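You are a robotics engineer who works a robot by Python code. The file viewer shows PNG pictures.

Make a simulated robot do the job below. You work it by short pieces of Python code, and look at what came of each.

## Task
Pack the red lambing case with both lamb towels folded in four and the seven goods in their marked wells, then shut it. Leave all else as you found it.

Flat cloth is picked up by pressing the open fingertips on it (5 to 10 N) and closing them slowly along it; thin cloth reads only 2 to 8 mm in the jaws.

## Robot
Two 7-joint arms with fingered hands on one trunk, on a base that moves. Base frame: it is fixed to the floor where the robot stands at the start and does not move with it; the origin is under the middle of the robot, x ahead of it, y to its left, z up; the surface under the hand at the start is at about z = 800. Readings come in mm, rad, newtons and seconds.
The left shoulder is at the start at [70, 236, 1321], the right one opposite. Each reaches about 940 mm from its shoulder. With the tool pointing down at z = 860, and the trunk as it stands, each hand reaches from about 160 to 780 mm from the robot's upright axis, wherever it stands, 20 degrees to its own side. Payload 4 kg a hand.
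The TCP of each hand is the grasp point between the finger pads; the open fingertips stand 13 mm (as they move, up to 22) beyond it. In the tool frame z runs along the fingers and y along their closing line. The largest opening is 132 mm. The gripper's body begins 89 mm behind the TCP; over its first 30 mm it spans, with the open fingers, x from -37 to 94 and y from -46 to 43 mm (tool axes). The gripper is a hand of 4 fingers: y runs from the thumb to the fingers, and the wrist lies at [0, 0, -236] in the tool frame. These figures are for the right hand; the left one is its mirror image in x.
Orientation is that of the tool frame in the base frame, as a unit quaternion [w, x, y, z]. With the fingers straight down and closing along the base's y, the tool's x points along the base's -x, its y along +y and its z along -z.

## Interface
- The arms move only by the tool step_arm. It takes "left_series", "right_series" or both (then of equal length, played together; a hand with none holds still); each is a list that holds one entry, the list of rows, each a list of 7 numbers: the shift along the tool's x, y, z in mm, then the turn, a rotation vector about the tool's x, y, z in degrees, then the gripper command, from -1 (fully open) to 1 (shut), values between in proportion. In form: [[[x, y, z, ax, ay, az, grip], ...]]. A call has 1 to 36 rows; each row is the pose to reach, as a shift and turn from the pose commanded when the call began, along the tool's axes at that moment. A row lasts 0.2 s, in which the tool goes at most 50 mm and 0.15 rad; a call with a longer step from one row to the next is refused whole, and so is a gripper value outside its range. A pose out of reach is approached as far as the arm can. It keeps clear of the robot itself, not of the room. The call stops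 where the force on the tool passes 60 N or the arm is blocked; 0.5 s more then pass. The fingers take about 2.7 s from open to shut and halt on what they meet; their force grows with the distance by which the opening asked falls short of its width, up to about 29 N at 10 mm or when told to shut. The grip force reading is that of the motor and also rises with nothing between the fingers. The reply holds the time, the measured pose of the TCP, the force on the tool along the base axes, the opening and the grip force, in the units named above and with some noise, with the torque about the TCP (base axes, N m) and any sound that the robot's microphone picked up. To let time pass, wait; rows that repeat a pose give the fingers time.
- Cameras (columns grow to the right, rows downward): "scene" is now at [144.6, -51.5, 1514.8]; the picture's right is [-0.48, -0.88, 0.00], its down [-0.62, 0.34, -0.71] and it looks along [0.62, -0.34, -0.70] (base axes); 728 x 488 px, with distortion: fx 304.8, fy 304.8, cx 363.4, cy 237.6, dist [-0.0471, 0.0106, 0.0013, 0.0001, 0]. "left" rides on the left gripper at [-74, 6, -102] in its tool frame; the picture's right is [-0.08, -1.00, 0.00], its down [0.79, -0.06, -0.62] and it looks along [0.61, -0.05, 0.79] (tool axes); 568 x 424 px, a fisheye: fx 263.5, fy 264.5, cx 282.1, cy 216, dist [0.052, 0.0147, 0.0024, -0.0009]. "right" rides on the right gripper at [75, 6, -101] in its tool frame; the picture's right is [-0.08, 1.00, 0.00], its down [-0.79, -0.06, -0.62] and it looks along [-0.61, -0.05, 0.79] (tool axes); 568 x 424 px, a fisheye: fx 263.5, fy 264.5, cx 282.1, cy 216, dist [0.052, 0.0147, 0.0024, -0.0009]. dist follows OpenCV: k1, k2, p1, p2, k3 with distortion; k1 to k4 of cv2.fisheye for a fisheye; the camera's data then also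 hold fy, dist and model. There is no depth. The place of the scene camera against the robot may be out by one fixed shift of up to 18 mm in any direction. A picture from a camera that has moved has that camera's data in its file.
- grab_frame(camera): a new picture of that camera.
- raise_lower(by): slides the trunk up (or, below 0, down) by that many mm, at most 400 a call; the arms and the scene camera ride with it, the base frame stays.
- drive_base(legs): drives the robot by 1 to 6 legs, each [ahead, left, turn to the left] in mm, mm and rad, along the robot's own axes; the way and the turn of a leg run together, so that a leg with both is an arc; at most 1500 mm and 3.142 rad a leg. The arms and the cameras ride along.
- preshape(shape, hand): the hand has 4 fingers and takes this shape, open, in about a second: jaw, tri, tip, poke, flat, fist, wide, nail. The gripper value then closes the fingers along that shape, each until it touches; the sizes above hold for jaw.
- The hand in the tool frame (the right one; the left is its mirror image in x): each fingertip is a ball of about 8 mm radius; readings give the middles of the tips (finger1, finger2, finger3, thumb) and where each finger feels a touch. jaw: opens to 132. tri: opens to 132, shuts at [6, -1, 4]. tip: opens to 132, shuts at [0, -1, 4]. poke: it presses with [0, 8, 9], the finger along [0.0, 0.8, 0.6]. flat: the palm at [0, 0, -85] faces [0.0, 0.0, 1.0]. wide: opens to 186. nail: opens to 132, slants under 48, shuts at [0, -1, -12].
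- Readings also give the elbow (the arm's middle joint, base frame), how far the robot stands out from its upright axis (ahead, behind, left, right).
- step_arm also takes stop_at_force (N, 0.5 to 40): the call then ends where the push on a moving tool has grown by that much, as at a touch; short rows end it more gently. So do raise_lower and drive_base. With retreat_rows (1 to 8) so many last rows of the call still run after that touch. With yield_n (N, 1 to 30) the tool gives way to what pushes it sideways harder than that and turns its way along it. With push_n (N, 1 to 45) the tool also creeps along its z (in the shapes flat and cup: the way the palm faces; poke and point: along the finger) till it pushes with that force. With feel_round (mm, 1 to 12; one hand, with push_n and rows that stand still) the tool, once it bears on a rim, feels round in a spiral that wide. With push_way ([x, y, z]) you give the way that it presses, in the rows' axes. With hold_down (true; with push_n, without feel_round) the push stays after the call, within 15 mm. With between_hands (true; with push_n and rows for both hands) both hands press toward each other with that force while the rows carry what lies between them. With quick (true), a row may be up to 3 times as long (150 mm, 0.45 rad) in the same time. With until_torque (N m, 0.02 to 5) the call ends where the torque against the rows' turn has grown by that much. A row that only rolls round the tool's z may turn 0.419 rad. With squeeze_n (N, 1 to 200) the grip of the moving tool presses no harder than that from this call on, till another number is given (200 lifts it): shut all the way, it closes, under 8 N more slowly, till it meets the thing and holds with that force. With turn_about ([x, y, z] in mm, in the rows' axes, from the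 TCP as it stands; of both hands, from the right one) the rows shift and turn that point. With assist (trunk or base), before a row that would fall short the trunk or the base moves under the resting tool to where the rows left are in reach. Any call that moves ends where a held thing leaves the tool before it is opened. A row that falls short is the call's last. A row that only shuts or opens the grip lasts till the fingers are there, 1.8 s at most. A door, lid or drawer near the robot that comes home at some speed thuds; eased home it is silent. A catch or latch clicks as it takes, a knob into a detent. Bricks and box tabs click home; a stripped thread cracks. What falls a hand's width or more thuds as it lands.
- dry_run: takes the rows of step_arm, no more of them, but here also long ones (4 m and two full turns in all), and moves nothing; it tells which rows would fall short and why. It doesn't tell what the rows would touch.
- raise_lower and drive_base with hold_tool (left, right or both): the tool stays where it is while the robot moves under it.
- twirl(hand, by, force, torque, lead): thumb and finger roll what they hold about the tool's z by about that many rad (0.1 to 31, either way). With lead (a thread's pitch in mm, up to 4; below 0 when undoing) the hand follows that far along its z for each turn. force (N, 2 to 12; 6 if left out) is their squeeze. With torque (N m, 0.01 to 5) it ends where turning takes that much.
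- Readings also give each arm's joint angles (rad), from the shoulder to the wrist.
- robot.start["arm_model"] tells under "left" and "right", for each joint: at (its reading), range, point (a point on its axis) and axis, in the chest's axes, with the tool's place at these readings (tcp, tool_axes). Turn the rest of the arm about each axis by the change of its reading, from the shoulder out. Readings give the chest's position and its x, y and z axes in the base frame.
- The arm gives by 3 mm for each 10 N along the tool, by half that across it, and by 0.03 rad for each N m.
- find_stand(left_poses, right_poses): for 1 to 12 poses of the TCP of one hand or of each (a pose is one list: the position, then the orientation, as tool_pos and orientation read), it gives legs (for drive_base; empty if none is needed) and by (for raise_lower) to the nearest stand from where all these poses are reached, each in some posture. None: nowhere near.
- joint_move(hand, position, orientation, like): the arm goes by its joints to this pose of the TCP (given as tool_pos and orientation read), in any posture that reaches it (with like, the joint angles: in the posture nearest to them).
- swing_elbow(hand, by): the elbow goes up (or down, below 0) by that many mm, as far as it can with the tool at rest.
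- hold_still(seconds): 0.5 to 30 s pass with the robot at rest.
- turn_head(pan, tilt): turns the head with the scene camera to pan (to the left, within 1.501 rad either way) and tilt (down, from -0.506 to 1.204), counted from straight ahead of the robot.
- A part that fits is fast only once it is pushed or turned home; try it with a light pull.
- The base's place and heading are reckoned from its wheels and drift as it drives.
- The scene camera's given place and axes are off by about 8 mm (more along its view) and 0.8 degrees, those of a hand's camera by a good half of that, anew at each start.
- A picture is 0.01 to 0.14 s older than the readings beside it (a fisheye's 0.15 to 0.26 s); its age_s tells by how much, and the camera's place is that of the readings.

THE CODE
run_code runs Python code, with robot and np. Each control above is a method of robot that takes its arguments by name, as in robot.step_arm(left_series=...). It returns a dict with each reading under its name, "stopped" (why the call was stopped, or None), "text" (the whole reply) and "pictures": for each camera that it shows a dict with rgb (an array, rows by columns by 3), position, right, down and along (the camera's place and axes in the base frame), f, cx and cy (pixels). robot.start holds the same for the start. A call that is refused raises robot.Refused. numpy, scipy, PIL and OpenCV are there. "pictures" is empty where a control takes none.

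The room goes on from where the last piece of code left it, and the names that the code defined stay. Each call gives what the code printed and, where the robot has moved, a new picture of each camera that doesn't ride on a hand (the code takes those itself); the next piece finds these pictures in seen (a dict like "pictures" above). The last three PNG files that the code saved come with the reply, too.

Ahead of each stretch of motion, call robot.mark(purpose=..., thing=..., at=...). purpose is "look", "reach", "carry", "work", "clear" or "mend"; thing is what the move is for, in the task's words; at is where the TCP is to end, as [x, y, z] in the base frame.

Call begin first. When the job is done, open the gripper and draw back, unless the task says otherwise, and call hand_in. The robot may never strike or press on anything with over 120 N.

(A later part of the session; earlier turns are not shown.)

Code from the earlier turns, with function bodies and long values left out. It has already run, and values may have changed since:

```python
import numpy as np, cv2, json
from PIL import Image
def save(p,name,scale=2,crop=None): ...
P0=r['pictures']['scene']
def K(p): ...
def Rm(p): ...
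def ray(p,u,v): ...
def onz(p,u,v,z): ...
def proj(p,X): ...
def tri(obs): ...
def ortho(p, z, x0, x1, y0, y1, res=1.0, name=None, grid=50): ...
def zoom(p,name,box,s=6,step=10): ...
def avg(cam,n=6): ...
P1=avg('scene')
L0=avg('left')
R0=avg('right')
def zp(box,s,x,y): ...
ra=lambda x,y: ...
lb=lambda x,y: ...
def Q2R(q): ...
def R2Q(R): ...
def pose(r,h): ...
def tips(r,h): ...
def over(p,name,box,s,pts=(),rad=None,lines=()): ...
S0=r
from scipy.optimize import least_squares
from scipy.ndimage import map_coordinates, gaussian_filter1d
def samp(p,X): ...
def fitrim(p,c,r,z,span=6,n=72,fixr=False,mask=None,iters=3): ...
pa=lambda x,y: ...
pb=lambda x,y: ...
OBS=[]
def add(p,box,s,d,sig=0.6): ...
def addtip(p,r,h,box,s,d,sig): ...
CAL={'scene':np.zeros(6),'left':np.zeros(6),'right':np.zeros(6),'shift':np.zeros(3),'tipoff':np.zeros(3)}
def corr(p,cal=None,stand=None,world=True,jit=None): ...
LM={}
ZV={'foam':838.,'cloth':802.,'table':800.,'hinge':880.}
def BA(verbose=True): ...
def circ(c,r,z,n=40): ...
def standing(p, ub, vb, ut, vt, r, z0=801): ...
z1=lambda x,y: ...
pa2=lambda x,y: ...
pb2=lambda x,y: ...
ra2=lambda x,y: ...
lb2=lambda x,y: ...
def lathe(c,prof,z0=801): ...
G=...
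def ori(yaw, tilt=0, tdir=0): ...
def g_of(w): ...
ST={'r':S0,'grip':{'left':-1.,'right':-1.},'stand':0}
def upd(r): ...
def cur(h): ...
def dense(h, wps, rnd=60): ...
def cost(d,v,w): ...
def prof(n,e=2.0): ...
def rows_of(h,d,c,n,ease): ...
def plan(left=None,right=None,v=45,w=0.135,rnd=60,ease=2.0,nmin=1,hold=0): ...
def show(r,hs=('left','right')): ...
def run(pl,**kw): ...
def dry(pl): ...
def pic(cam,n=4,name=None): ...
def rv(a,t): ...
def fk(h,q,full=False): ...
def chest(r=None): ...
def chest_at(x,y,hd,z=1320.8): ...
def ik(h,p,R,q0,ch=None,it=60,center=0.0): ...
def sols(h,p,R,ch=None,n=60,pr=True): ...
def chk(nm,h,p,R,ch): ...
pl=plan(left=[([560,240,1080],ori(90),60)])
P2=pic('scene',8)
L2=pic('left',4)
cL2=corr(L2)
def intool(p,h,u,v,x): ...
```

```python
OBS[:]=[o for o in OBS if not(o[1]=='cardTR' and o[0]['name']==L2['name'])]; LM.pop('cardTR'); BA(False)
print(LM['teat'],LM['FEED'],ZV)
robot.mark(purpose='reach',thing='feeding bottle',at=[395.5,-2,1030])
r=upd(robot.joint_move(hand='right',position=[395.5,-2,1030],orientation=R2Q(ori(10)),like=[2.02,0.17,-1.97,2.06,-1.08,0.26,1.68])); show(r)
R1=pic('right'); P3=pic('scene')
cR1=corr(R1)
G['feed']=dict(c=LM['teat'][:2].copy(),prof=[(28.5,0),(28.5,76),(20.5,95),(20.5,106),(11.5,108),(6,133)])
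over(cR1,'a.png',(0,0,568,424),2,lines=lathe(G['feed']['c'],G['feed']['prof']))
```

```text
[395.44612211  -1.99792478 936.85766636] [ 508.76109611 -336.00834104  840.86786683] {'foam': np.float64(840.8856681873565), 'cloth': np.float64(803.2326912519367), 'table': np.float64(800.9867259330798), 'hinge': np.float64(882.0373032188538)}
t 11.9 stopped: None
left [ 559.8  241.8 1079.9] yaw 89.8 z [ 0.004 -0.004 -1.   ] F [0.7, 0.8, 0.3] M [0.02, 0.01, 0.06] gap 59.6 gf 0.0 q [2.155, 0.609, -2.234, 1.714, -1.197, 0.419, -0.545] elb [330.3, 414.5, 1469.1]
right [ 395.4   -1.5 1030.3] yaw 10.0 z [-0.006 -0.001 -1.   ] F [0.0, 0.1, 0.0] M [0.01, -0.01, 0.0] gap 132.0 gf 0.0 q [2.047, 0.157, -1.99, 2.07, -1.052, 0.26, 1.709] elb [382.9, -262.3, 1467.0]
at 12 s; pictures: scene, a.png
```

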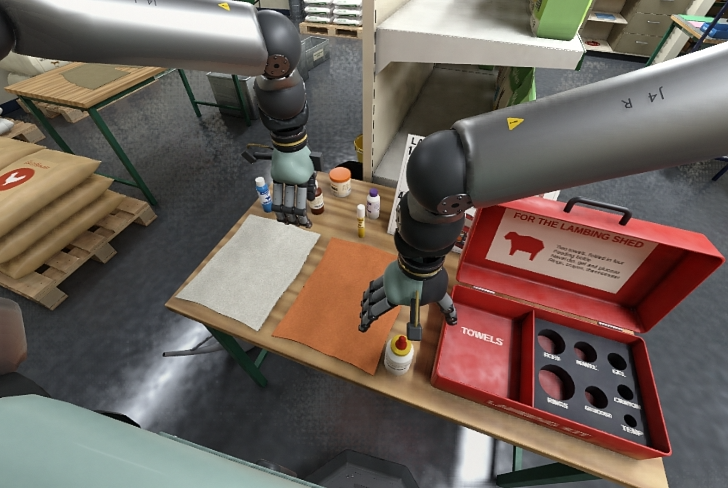

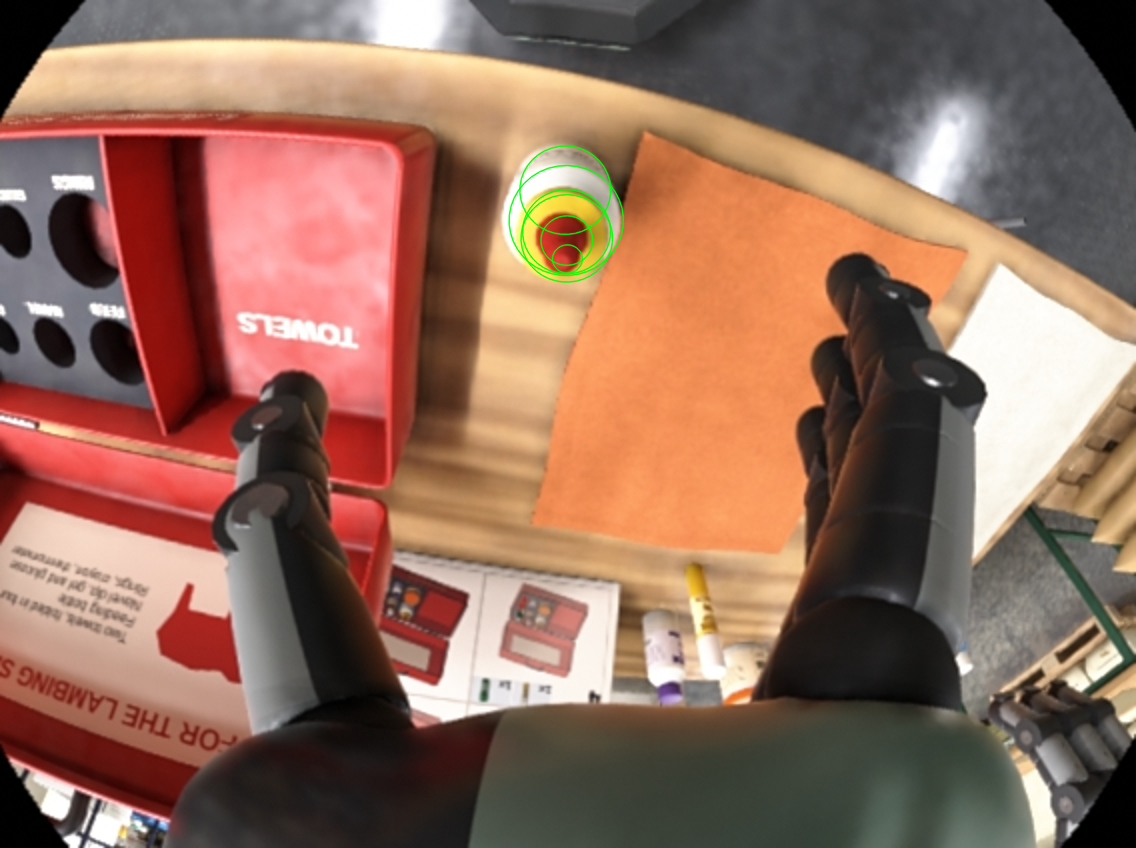

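```python
def autofeat(p,k,guess=None,win=4):
    uv=proj(corr(p),LM[k])[0] if guess is None else np.array(guess,float)
    return uv
def sheet(p,keys,name,half=12,s=10):
    q=corr(p); ims=[]; boxes={}
    for k in keys:
        uv=proj(q,LM[k])[0]; b=(int(uv[0])-half,int(uv[1])-half,int(uv[0])+half,int(uv[1])+half); boxes[k]=b
        im=over(q,None,b,s,[LM[k]]); cv2.putText(im,k,(3,14),0,.5,(0,255,0),1); ims.append(im)
    while len(ims)%6: ims.append(np.zeros_like(ims[0]))
    Image.fromarray(np.vstack([np.hstack(ims[i:i+6]) for i in range(0,len(ims),6)])).save(name); return boxes
def addsheet(p,boxes,d,half=12,s=10,sig=0.6):
    for k,(x,y) in d.items(): OBS.append((p,k)+zp(boxes[k],s,x%(2*half*s),y%(2*half*s))+(sig,))
bx=sheet(R1,['oNR','oNL','wNR','oFR','oFL','teat','divB','cardL','hR0','hL0','capT','capG'],'a.png')
```

```text
at 12 s; pictures: a.png
```

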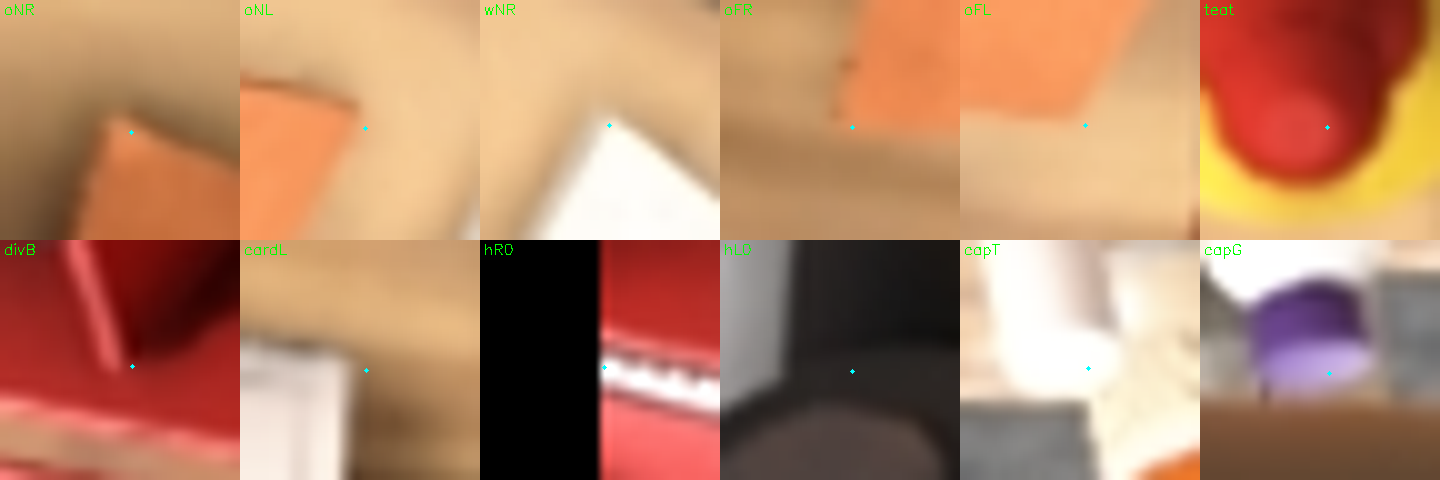

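```python
addsheet(R1,bx,dict(oNR=(112,114),oNL=(360,104),wNR=(601,108),oFR=(838,122),oFL=(1075,118),teat=(1300,128),divB=(114,368),cardL=(351,353),capT=(1066,365),capG=(1315,365)))
BA()
c=LM['teat'][:2]
robot.mark(purpose='reach',thing='feeding bottle',at=[c[0],c[1],907])
pl=plan(right=[([c[0],c[1],960],ori(10),72),([c[0],c[1],907],ori(10),60)],v=22,hold=1)
r=run(pl)
R2=pic('right'); G['feed']['c']=c.copy()
over(corr(R2),'a.png',(130,60,440,300),4,pts=tips(r,'right'),rad=8,lines=lathe(G['feed']['c'],G['feed']['prof']))
print(r['right_fingertips'])
```

```text
L0 rms 0.22 {}
L0 tips [[0.5, -1.1], [-1.2, -1.9], [-0.2, -4.1], [-1.1, -1.0]]
L3 rms 0.32 {}
L3 tips [[-0.9, 2.5], [1.6, 0.6], [-0.8, 0.6], [1.9, 4.5]]
P0 rms 0.31 {}
P0 tips [[0.6, 0.2], [-1.5, -0.0], [-0.4, 0.4], [-0.3, 1.0], [-0.2, 0.3], [0.2, 0.1]]
P1 rms 0.28 {}
P1 tips [[0.5, 0.3], [-0.9, -0.4], [0.4, 0.3], [0.6, 0.5], [1.0, -0.5]]
R0 rms 0.19 {}
R0 tips [[0.1, 1.6], [0.1, -1.6], [-0.6, -1.2], [-1.2, 2.3]]
R4 rms 0.29 {}
S2 rms 0.2 {}
{'scene': [4.21, 4.72, -8.37, 0.4, 0.07, 0.3], 'left': [-4.62, 0.21, -5.96, -0.11, 0.49, -0.54], 'right': [0.59, 7.79, -2.67, -0.08, 0.34, 0.09], 'shift': [-2.03, -8.76, -3.12], 'tipoff': [0.72, -0.69, 1.39]}
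{'foam': 841.7, 'cloth': 803.2, 'table': 801.0, 'hinge': 882.6} {0: [0.0, 0.0, 0.0]}
{'CRAYON': [429.2, -471.3, 841.8], 'FEED': [509.1, -335.7, 841.7], 'GEL': [494.1, -472.4, 841.7], 'GLUC': [405.8, -409.6, 841.7], 'NAVEL': [501.3, -408.0, 841.7], 'RINGS': [418.9, -333.7, 841.6], 'TEMP': [374.3, -465.6, 841.7], 'capG': [852.0, 158.1, 904.8], 'capJ': [947.2, 297.0, 876.1], 'capN': [829.4, 345.3, 921.0], 'capT': [754.4, 173.4, 922.6], 'cardL': [781.5, 97.5, 803.2], 'cardTL': [928.4, 79.1, 1064.8], 'cardTR': [880.2, -338.8, 1062.7], 'divB': [563.3, -291.1, 869.9], 'hL0': [581.7, -198.2, 882.6], 'hL1': [586.1, -149.3, 882.6], 'hR0': [551.6, -475.2, 882.6], 'hR1': [556.8, -425.9, 882.7], 'oFL': [724.0, 260.5, 803.2], 'oFR': [694.9, -2.0, 803.2], 'oNL': [384.6, 305.1, 803.1], 'oNR': [353.4, 43.4, 803.2], 'tNL': [392.9, 619.5, 801.0], 'tNR': [268.8, -529.3, 801.0], 'teat': [395.8, -2.5, 937.8], 'wFL': [756.7, 559.0, 803.2], 'wFR': [726.2, 295.8, 803.2], 'wNL': [417.7, 604.7, 803.2], 'wNR': [385.1, 340.3, 803.2]}
t 14.7 stopped: None
right [396.4  -2.2 907.3] yaw 10.0 z [ 0.004  0.    -1.   ] F [1.0, 1.4, 0.2] M [0.01, 0.03, 0.02] gap 58.3 gf 0.0 q [1.798, 0.075, -2.161, 1.955, -0.958, 0.005, 1.641] elb [413.5, -238.0, 1384.3]
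  > right joints allow a turn about the tool's z of: [1.396, -4.887]
[[22.4, 37.2, 4.8], [0.3, 36.7, 5.2], [-23.6, 36.7, 5.6], [0.4, -37.6, 3.3]]
at 15 s; pictures: scene, a.png
```

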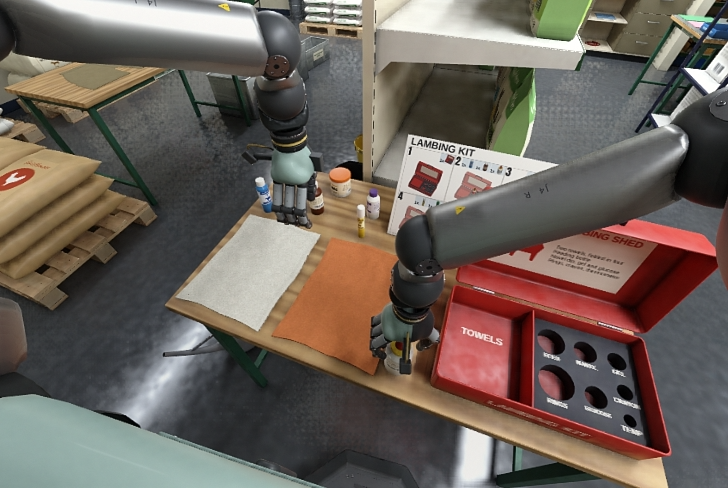

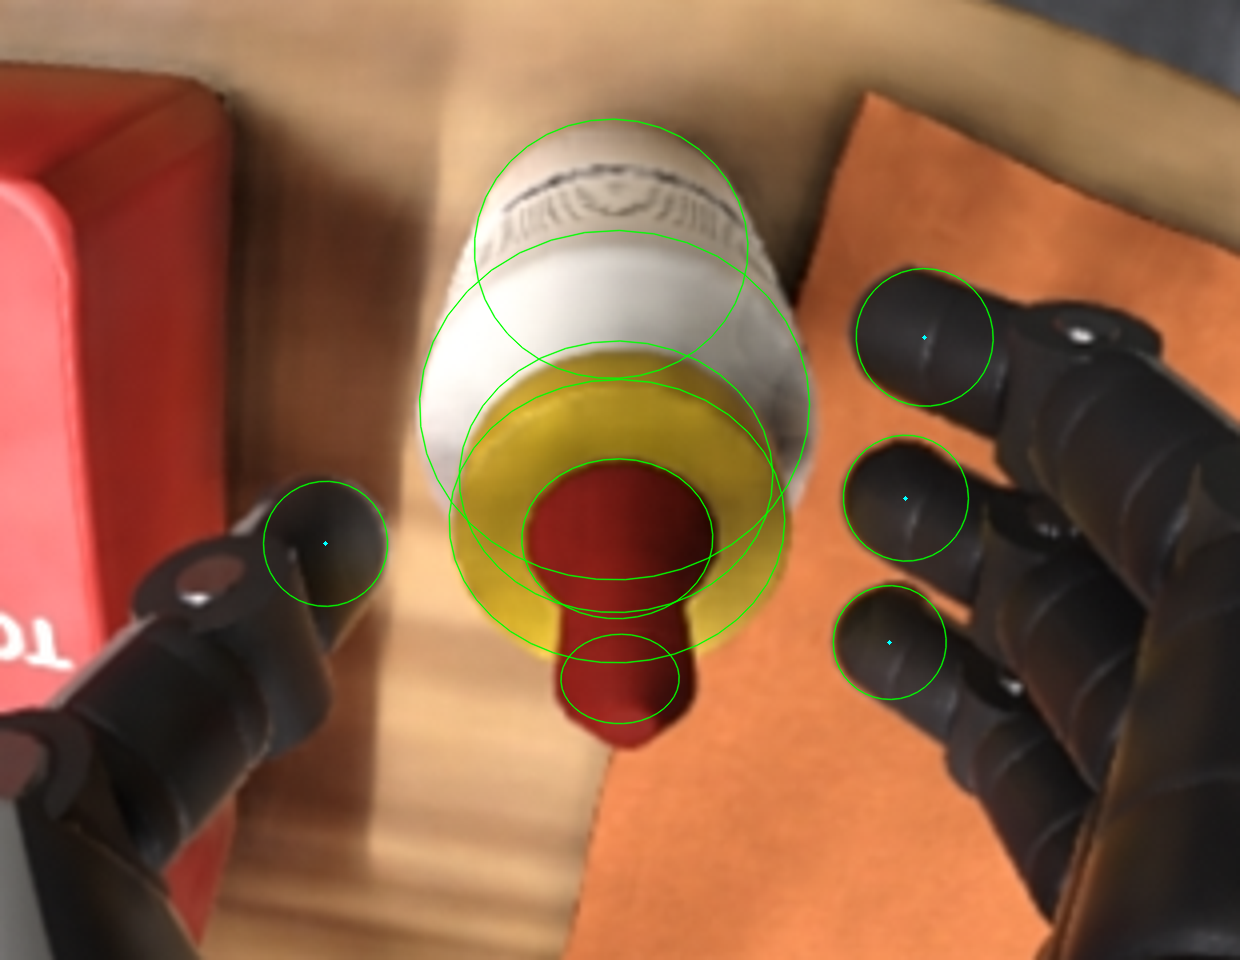

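```python
def grip(sq=15,**hs):
    pl={h+'_series':[[[0,0,0,0,0,0,g_of(w)]]*2] for h,w in hs.items()}
    r=run(pl,squeeze_n=sq)
    for h in hs: print(h,r[h+'_fingertips'])
    return r
robot.mark(purpose='work',thing='feeding bottle',at=list(cur('right')[0]))
r=grip(15,right=0)
R3=pic('right')
over(corr(R3),'a.png',(130,60,440,300),4,pts=tips(r,'right'),rad=8,lines=lathe(G['feed']['c'],G['feed']['prof']))
print(r['text'])
```

```text
t 16.4 stopped: None
right [396.4  -2.2 907.5] yaw 10.0 z [ 0.004  0.    -1.   ] F [0.0, 1.0, -0.1] M [0.0, 0.02, -0.01] gap 33.0 gf 0.1 q [1.799, 0.077, -2.161, 1.955, -0.958, 0.005, 1.641] elb [413.5, -238.0, 1384.3]
  > left_mean force: [0.03, -0.11, -0.17]
  > right_mean force: [0.01, 0.14, -0.07]
  > right joints allow a turn about the tool's z of: [1.396, -4.887]
right [[23.2, 16.9, 5.7], [-0.4, 27.4, 5.4], [-23.4, 17.2, 4.6], [-0.2, -30.4, 3.6]]
time_s: 16.4
left_tool_pos: [559.8, 241.9, 1079.9]
left_orientation: [0.0, -0.706, 0.708, -0.003]
left_wrist_force: [0.1, 0.7, -0.2]
left_mean force: [0.03, -0.11, -0.17]
left_moment: [0.03, -0.02, 0.04]
left_finger_gap: 59.6
left_gripper_force: 0.0
left_shape: jaw
left_fingertips: [[-23.0, 38.3, 5.0], [-0.2, 37.2, 6.0], [22.6, 38.6, 5.5], [0.6, -38.8, 4.2]]
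left_joint angles: [2.154, 0.609, -2.234, 1.714, -1.196, 0.417, -0.545]
left_elbow: [331.2, 413.3, 1473.5]
right_tool_pos: [396.4, -2.2, 907.5]
right_orientation: [0.002, -0.087, 0.996, 0.0]
right_wrist_force: [0.0, 1.0, -0.1]
right_mean force: [0.01, 0.14, -0.07]
right_moment: [0.0, 0.02, -0.01]
right_finger_gap: 33.0
right_gripper_force: 0.1
right_shape: jaw
right_fingertips: [[23.2, 16.9, 5.7], [-0.4, 27.4, 5.4], [-23.4, 17.2, 4.6], [-0.2, -30.4, 3.6]]
right_joint angles: [1.799, 0.077, -2.161, 1.955, -0.958, 0.005, 1.641]
right_elbow: [413.5, -238.0, 1384.3]
right joints allow a turn about the tool's z of: [1.396, -4.887]
trunk travel left (down, up): [-800.0, 140.0]
robot x, y, heading: [3.0, -1.4, 0.0]
stands out: [633.0, 288.0, 499.0, 313.0]
chest position: [4.4, 1.1, 1322.3]
chest axes: [[1.0, 0.0, -0.0038], [0.0, 1.0, -0.001], [0.0038, 0.001, 1.0]]
head pan, tilt: [0.25, 0.85]
at 16 s; pictures: scene, a.png
```

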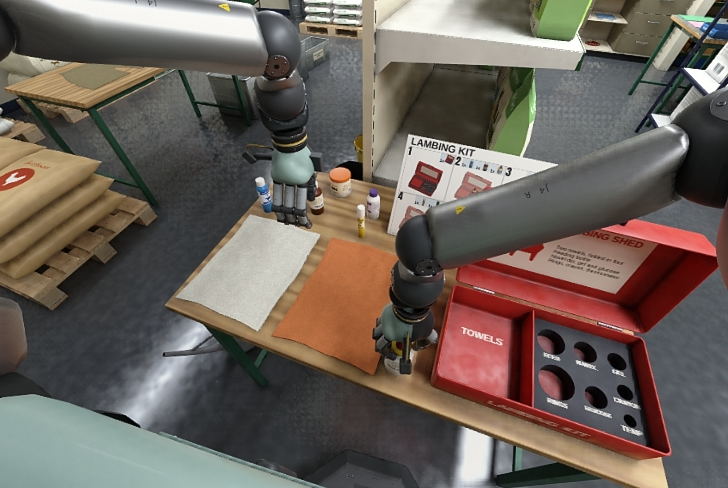

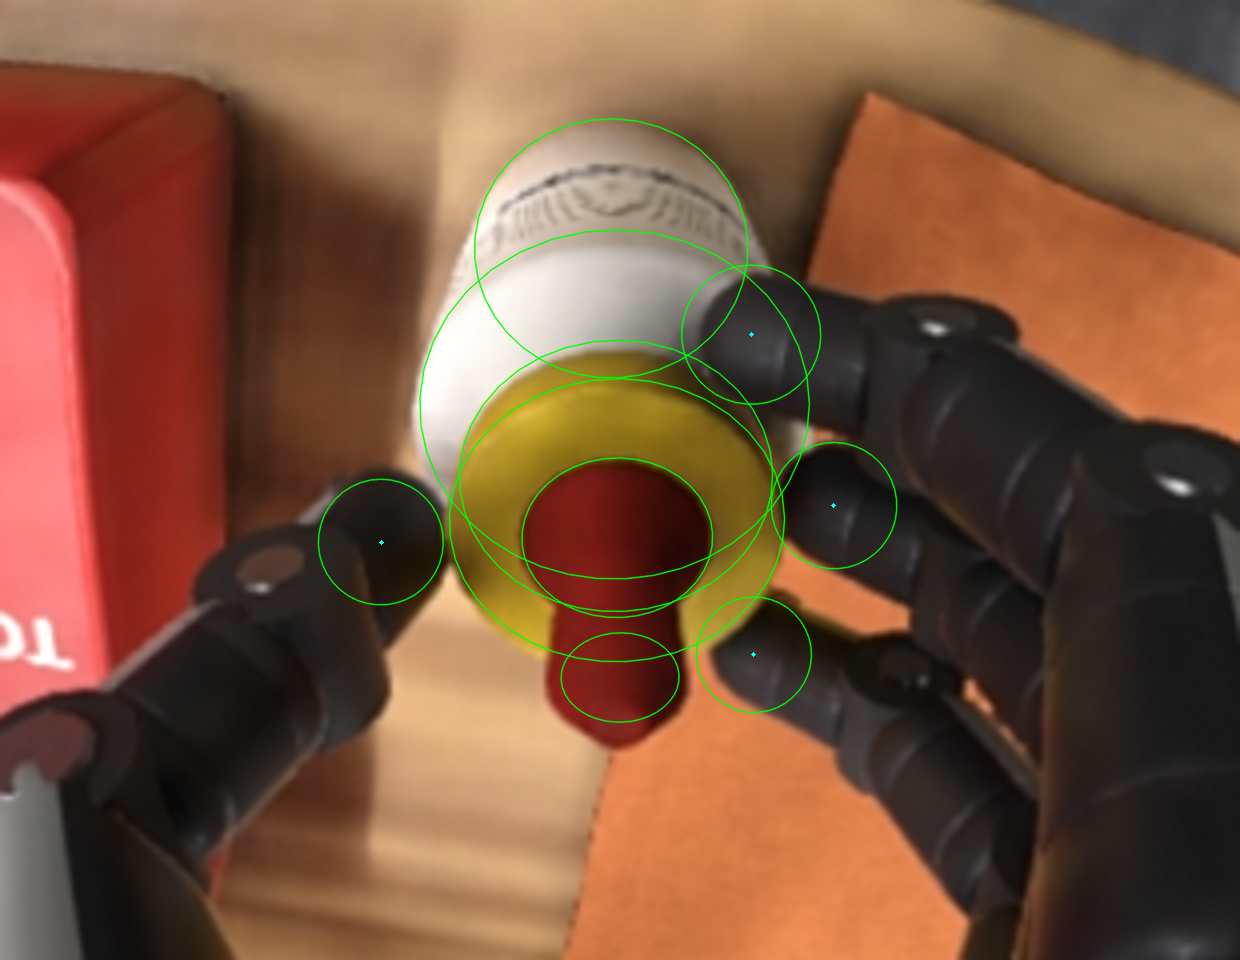

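```python
r=upd(robot.hold_still(seconds=0.5)); show(r,['right']); print(r['right_fingertips'])
```

```text
t 16.9 stopped: None
right [396.3  -2.2 907.4] yaw 10.0 z [ 0.004  0.    -1.   ] F [0.0, 0.2, -0.3] M [-0.01, 0.02, 0.03] gap 31.1 gf 10.3 q [1.799, 0.075, -2.161, 1.955, -0.958, 0.005, 1.641] elb [413.5, -238.0, 1384.3]
  > left_mean force: [0.19, 0.02, 0.31]
  > right_mean force: [-0.09, 0.08, 0.09]
  > right_touch: [[17.6, 10.6, 5.1], -, [-17.5, 10.1, 5.6], [-0.1, -21.2, 4.2]]
[[22.6, 14.6, 5.1], [-0.4, 27.4, 5.4], [-23.2, 13.4, 4.5], [-0.1, -29.7, 2.7]]
at 17 s; pictures: scene
```

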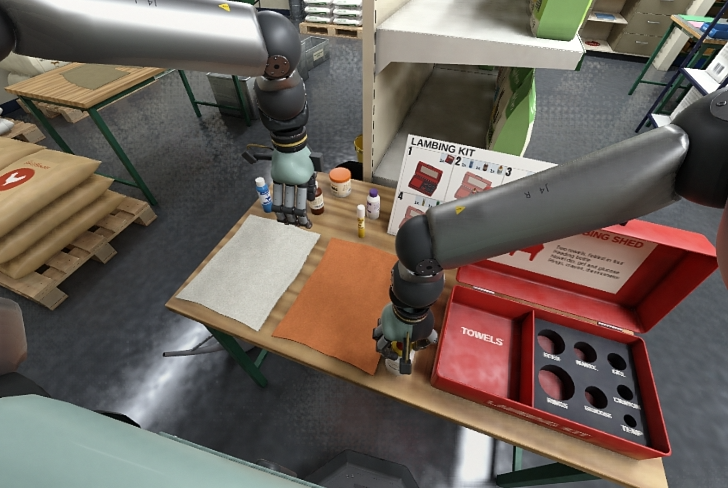

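```python
R3=pic('right'); 
W=LM['FEED']
robot.mark(purpose='carry',thing='feeding bottle',at=[W[0],W[1],960])
pl=plan(right=[([398,-2,1022],),([W[0],W[1]+.5,1022],ori(10)),([W[0],W[1]+.5,960],ori(10))],v=40,rnd=45); dry(pl)
r=run(pl)
R4=pic('right'); P4=pic('scene')
WR={'FEED':29.6,'NAVEL':23.7,'GEL':18.9,'RINGS':35.7,'GLUC':21.3,'CRAYON':15,'TEMP':11}
def held(r,h,off,prof,L):
    p,R=pose(r,h); t=np.linspace(0,2*np.pi,40)
    return [p+(np.c_[off[0]+rr*np.cos(t),off[1]+rr*np.sin(t),np.full(40,L-hh)])@R.T for rr,hh in prof]
ls=held(r,'right',(0,-.5),G['feed']['prof'][:2],106.4)+[circ(LM[k],WR[k],LM[k][2]) for k in WR]
over(corr(R4),'a.png',(130,40,440,280),4,lines=ls)
zoom(R4,'b.png',(220,50,350,170),9)
over(corr(P4),'c.png',(510,290,610,380),10,lines=ls)
```

```text
15 rows; every row is in reach
right fingertips at the last pose, as now bent (base frame): [[484.0, -325.0, 954.0], [505.0, -308.0, 954.0], [530.0, -319.0, 955.0], [515.0, -365.0, 957.0]]
t 21.0 stopped: None
right [ 509.2 -334.7  959.5] yaw 10.0 z [ 0.002 -0.002 -1.   ] F [-0.3, -0.2, -0.2] M [-0.03, 0.04, 0.0] gap 28.9 gf 10.0 q [1.901, 0.92, -2.192, 1.813, -1.178, 0.105, 0.681] elb [294.2, -496.4, 1376.6]
  > right_touch: [[18.6, 10.1, 5.0], [-0.6, 20.8, 4.9], [-17.3, 8.2, 5.6], [-0.3, -20.7, 4.2]]
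  > right joints allow a turn about the tool's z of: [2.269, -3.665]
at 21 s; pictures: scene, a.png, b.png, c.png
```

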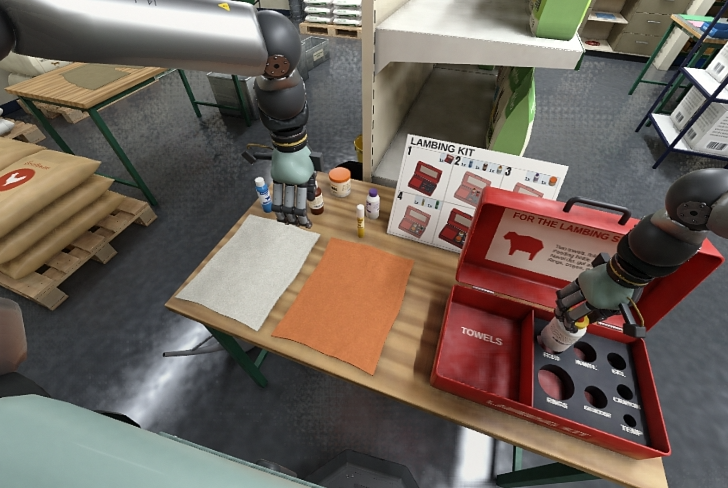

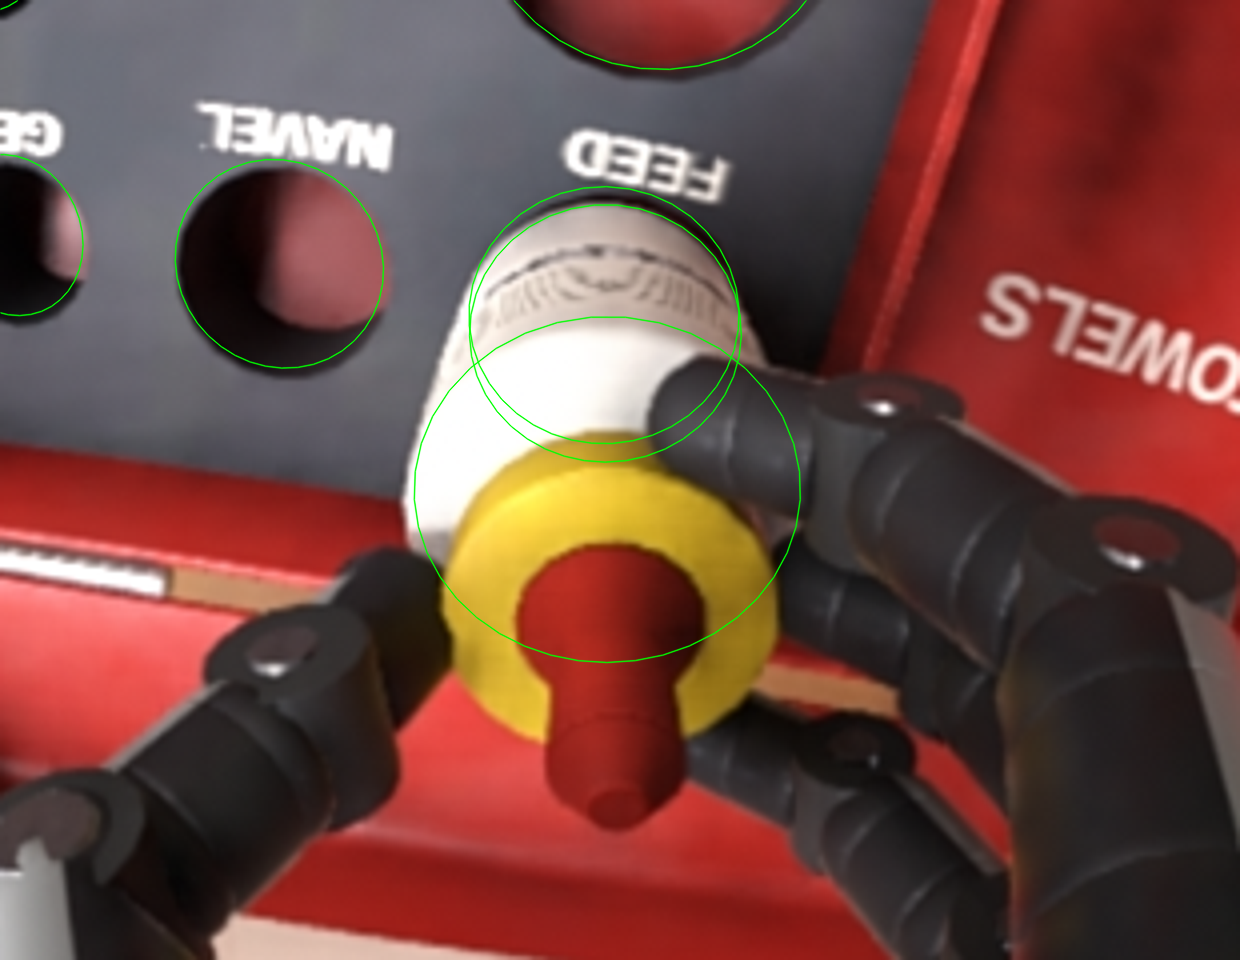

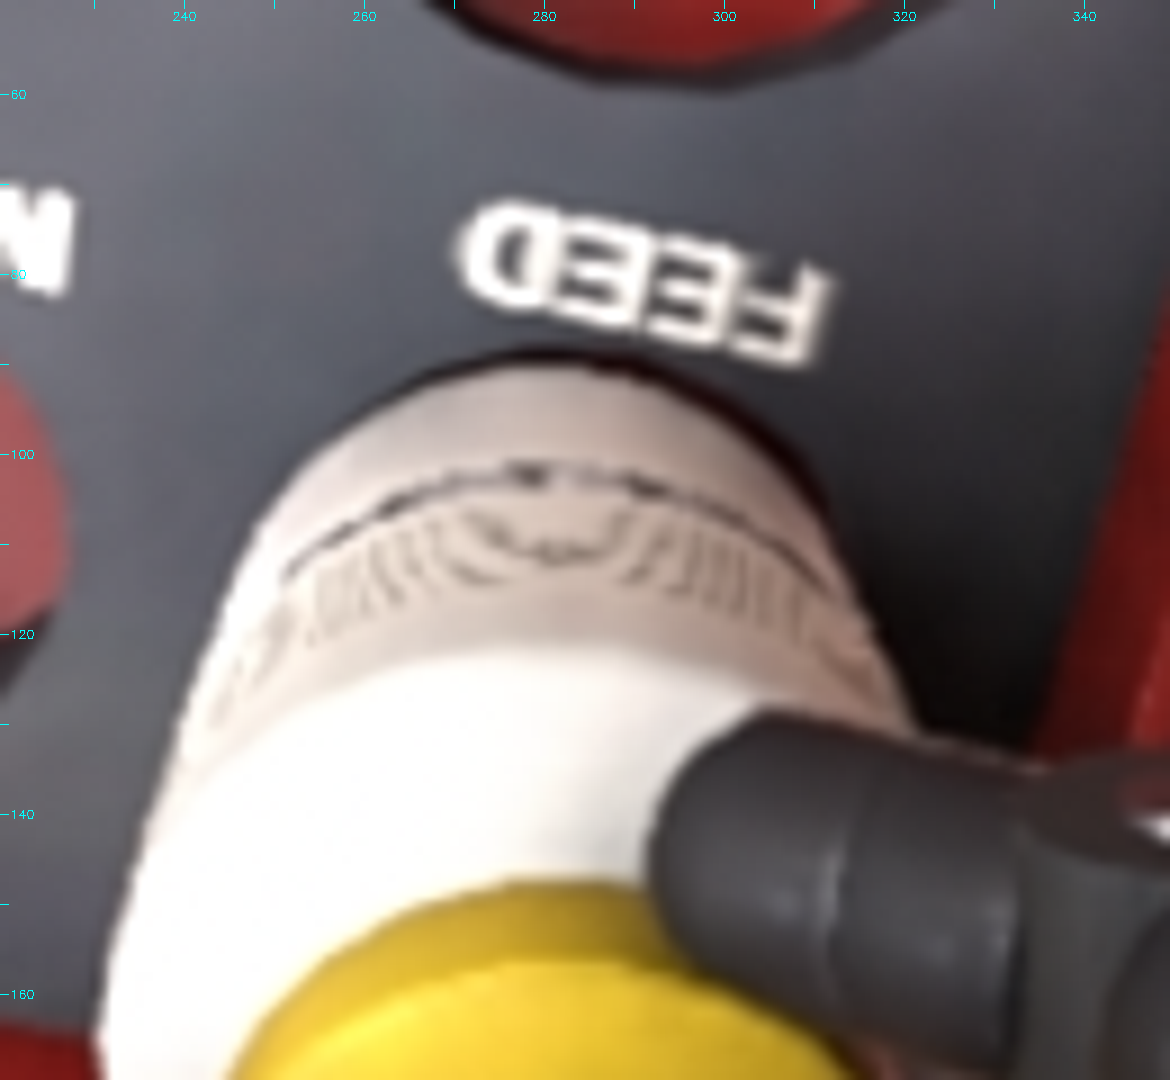

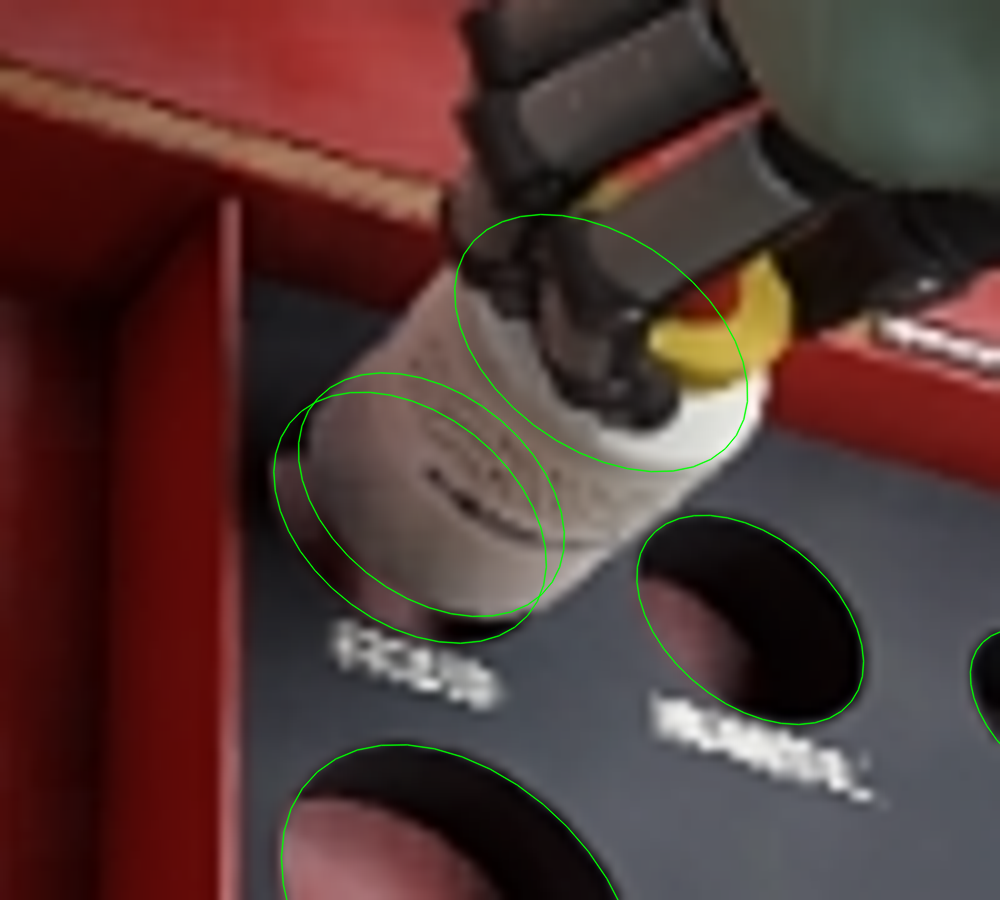

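```python
def addwells(p,keys,minpts=24,span=4,pr=True):
    q=corr(p); out={}
    for k in keys:
        z=ZV['foam']; f=fitrim(q,LM[k],WR[k],z,span=span,fixr=True)
        if f and f[2]>=minpts:
            uv=proj(q,[*f[0],z])[0]; OBS.append((p,k,uv[0],uv[1],0.4 if f[2]>45 else 0.8)); out[k]=f[0]-LM[k][:2]
            if pr: print(k,'offset',out[k].round(2),'n',f[2],'med',round(f[3],2))
    return out
def footfit(p,h,r_,L,off=(0,0),arc=65,span=4,name=None,sign=None):
    # foot circle of the held thing in the tool frame (plane z=L), from its outline toward the camera
    q=corr(p,world=False); P,R=pose(p['r'],h); a0=0 if h=='right' else np.pi; c=np.array(off,float)
    for it in range(3):
        th=a0+np.radians(np.linspace(-arc,arc,41)); rr=np.arange(r_-span,r_+span,.15)
        Xt=np.stack([c[0]+np.outer(np.cos(th),rr),c[1]+np.outer(np.sin(th),rr),np.full((41,len(rr)),L)],-1)
        C=samp(q,P+Xt@R.T); pts=[]
        for i in range(41):
            g=gaussian_filter1d(C[i],3,axis=0,order=1); s=np.linalg.norm(g,axis=1) if sign is None else sign*g.sum(1); j=np.argmax(s)
            if 1<j<len(rr)-2: pts.append(c+rr[j]*np.array([np.cos(th[i]),np.sin(th[i])]))
        pts=np.array(pts); f=least_squares(lambda x:np.hypot(*(pts-x).T)-r_,c,loss='cauchy',f_scale=.4); c=f.x; span=max(2.5,span*.7)
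    print('foot in tool',c.round(2),'inliers',(np.abs(f.fun)<.6).sum(),'of',len(pts)); return c
o=addwells(R4,['NAVEL','GEL','RINGS','GLUC','CRAYON','TEMP'])
print('before lift',footfit(R2,'right',28.5,907.3-801),'now',footfit(R4,'right',28.5,106.4,sign=-1))
BA(False); print({k:v.round(2).tolist() for k,v in CAL.items()},ZV['foam'],ZV['table'],LM['FEED'])
n0=len(OBS); o=addwells(R4,['NAVEL','GEL','RINGS','GLUC','CRAYON','TEMP']); del OBS[n0:]
f=footfit(R4,'right',28.5,106.4,sign=-1); P,R=cur('right'); foot=P+R@np.r_[f,106.4]; print('foot',foot.round(1),'well',(LM['FEED'][:2]+np.mean(list(o.values()),0)).round(1))
```

```text
NAVEL offset [2.1  0.66] n 65 med 0.33
GEL offset [2.22 0.38] n 55 med 0.11
RINGS offset [2.19 1.07] n 44 med 0.11
GLUC offset [2.07 0.94] n 29 med 0.12
CRAYON offset [1.77 0.4 ] n 69 med 0.1
foot in tool [-0.19 -0.11] inliers 33 of 41
foot in tool [ 0.34 -1.54] inliers 37 of 41
before lift [-0.19485457 -0.11476672] now [ 0.34478248 -1.54068991]
{'scene': [4.31, 5.11, -8.79, 0.47, 0.03, 0.27], 'left': [-4.88, 0.22, -6.24, -0.1, 0.52, -0.58], 'right': [0.62, 7.45, -3.03, -0.14, 0.36, 0.09], 'shift': [-1.9, -8.9, -3.51], 'tipoff': [1.0, -0.73, 1.43]} 841.9071621719538 801.3735467875567 [ 509.63650089 -335.33146895  841.88415186]
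NAVEL offset [1.16 0.35] n 65 med 0.32
GEL offset [1.22 0.24] n 55 med 0.12
RINGS offset [1.24 0.63] n 44 med 0.11
GLUC offset [1.19 0.67] n 29 med 0.09
CRAYON offset [0.99 0.23] n 69 med 0.1
foot in tool [ 0.58 -1.45] inliers 38 of 41
foot [ 509.1 -336.4  853.1] well [ 510.8 -334.9]
at 21 s; pictures: none, as the robot has not moved
```

```python
def insert(h,dxy,depth,R=None,f=5,first=5):
    P,R0_=cur(h); a=P+np.r_[dxy,-first]; b=P+np.r_[dxy,-depth]
    pl=plan(**{h:[(a,R),(b,R)]},v=5,rnd=2,ease=1.0)
    r=run(pl,stop_at_force=f); print('sank',(P[2]-cur(h)[0][2]).round(1)); return r
robot.mark(purpose='carry',thing='feeding bottle',at=[511,-333,911])
r=insert('right',(1.7,1.5),53)
R5=pic('right'); zoom(R5,'a.png',(130,40,440,280),4)
```

```text
t 24.0 stopped: stopped in row 12 (right hand): the force on the tool changed by as much as was asked; the commanded pose now lies on the row's line, as far along as the tool got
right [ 510.9 -335.2  911.5] yaw 10.0 z [ 0.002 -0.002 -1.   ] F [0.4, -0.6, 0.5] M [-0.01, 0.0, -0.01] gap 29.3 gf 11.8 q [1.782, 0.895, -2.176, 1.749, -1.114, 0.051, 0.651] elb [306.3, -491.9, 1344.7]
  > right_touch: [[17.7, 10.5, 5.2], [-0.5, 18.6, 5.5], [-18.7, 9.8, 5.0], [0.1, -20.8, 4.1]]
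  > right joints allow a turn about the tool's z of: [2.443, -3.665]
  > stopped in row 12 (right hand): the force on the tool changed by as much as was asked; the commanded pose now lies on the row's line, as far along as the tool got
sank 48.0
at 24 s; pictures: scene, a.png
```

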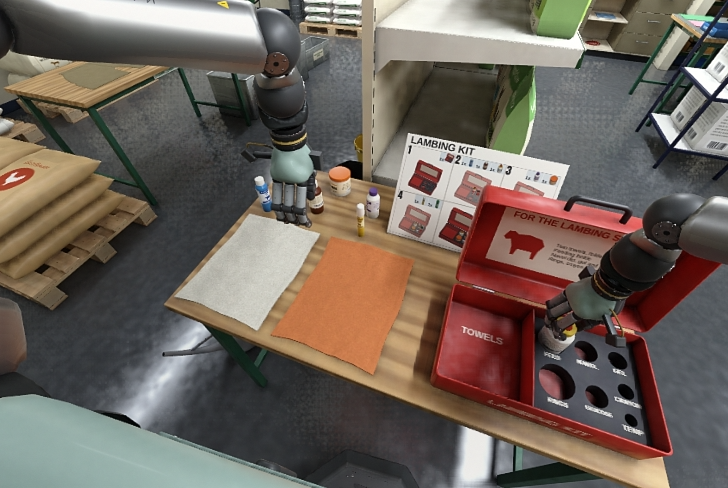

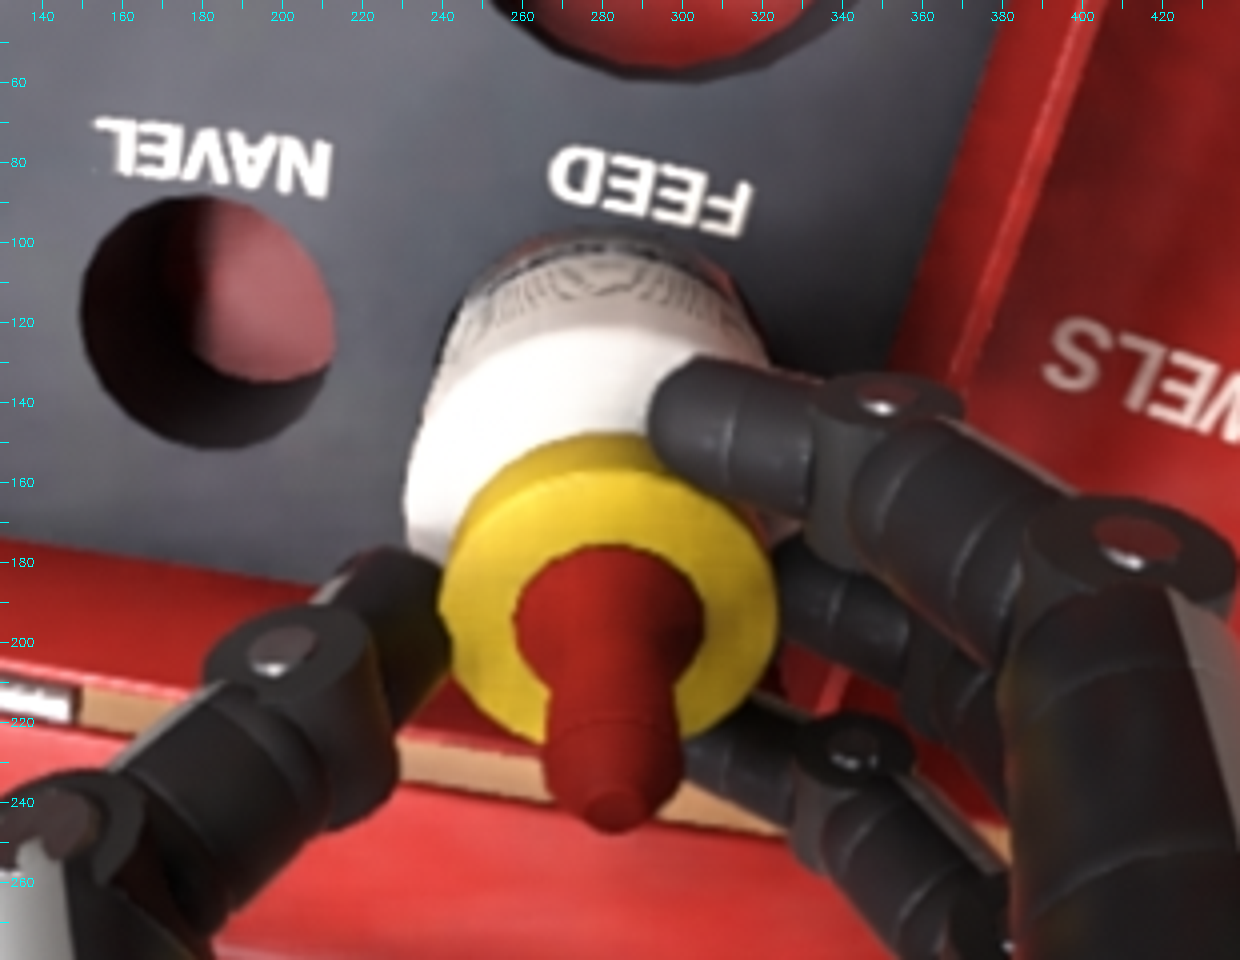

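```python
P,R=cur('right')
robot.mark(purpose='clear',thing='feeding bottle',at=[480,-80,1075])
pl=plan(right=[(P,None,56),(P+[0,0,75],None,58),([490,-250,1060],ori(35),56),([480,-80,1075],ori(85),54)],rnd=40)
rows=pl['right_series'][0]
# open in place first, then go
ST['grip']['right']=g_of(56)
pl=plan(right=[(P+[0,0,80],None,58),([490,-250,1060],ori(35),56),([480,-80,1075],ori(85),54)],rnd=40)
pl['right_series'][0][:0]=[[0,0,0,0,0,0,g_of(56)]]
dry(pl)
print('ring',tri([(corr(L0),220,331),(corr(L2),4,258)]))
print('ring',onz(corr(L0),262,331,900),onz(corr(L0),262,331,800))
```

```text
15 rows; every row is in reach
right fingertips at the last pose, as now bent (base frame): [[464.0, -101.0, 1070.0], [454.0, -77.0, 1070.0], [469.0, -55.0, 1070.0], [508.0, -82.0, 1072.0]]
ring (array([ 149.25439625,   69.36884965, 1029.71930703]), [16.9, 16.9])
ring [-131.61463556   -3.08011535  900.        ] [-328.94834518   -4.39216971  800.        ]
at 24 s; pictures: scene
```

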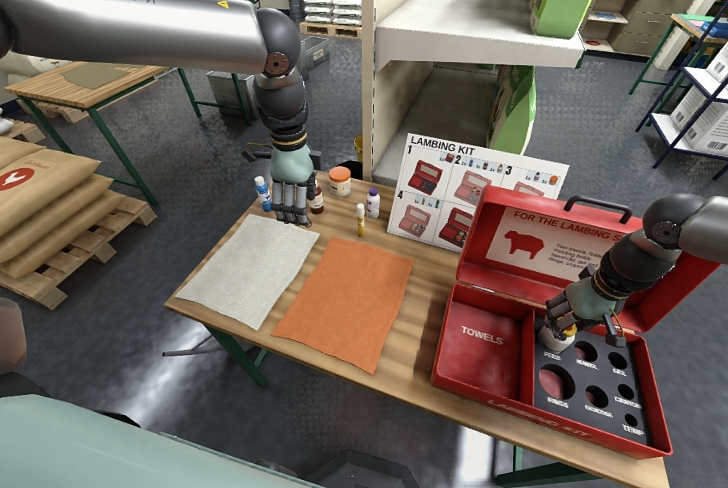

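```python
r=run(pl)
P5=pic('scene'); R6=pic('right')
zoom(P5,'a.png',(480,260,690,460),5); save(R6,'b.png')
```

```text
t 28.5 stopped: None
right [ 480.7  -77.6 1076. ] yaw 85.1 z [-0.003  0.003 -1.   ] F [0.5, -0.4, 0.0] M [-0.01, -0.01, -0.01] gap 54.6 gf 0.0 q [2.11, 0.361, -2.026, 1.923, -1.159, 0.387, 0.045] elb [363.7, -331.1, 1478.1]
  > right joints allow a turn about the tool's z of: [2.967, -3.142]
at 28 s; pictures: scene, a.png, b.png
```

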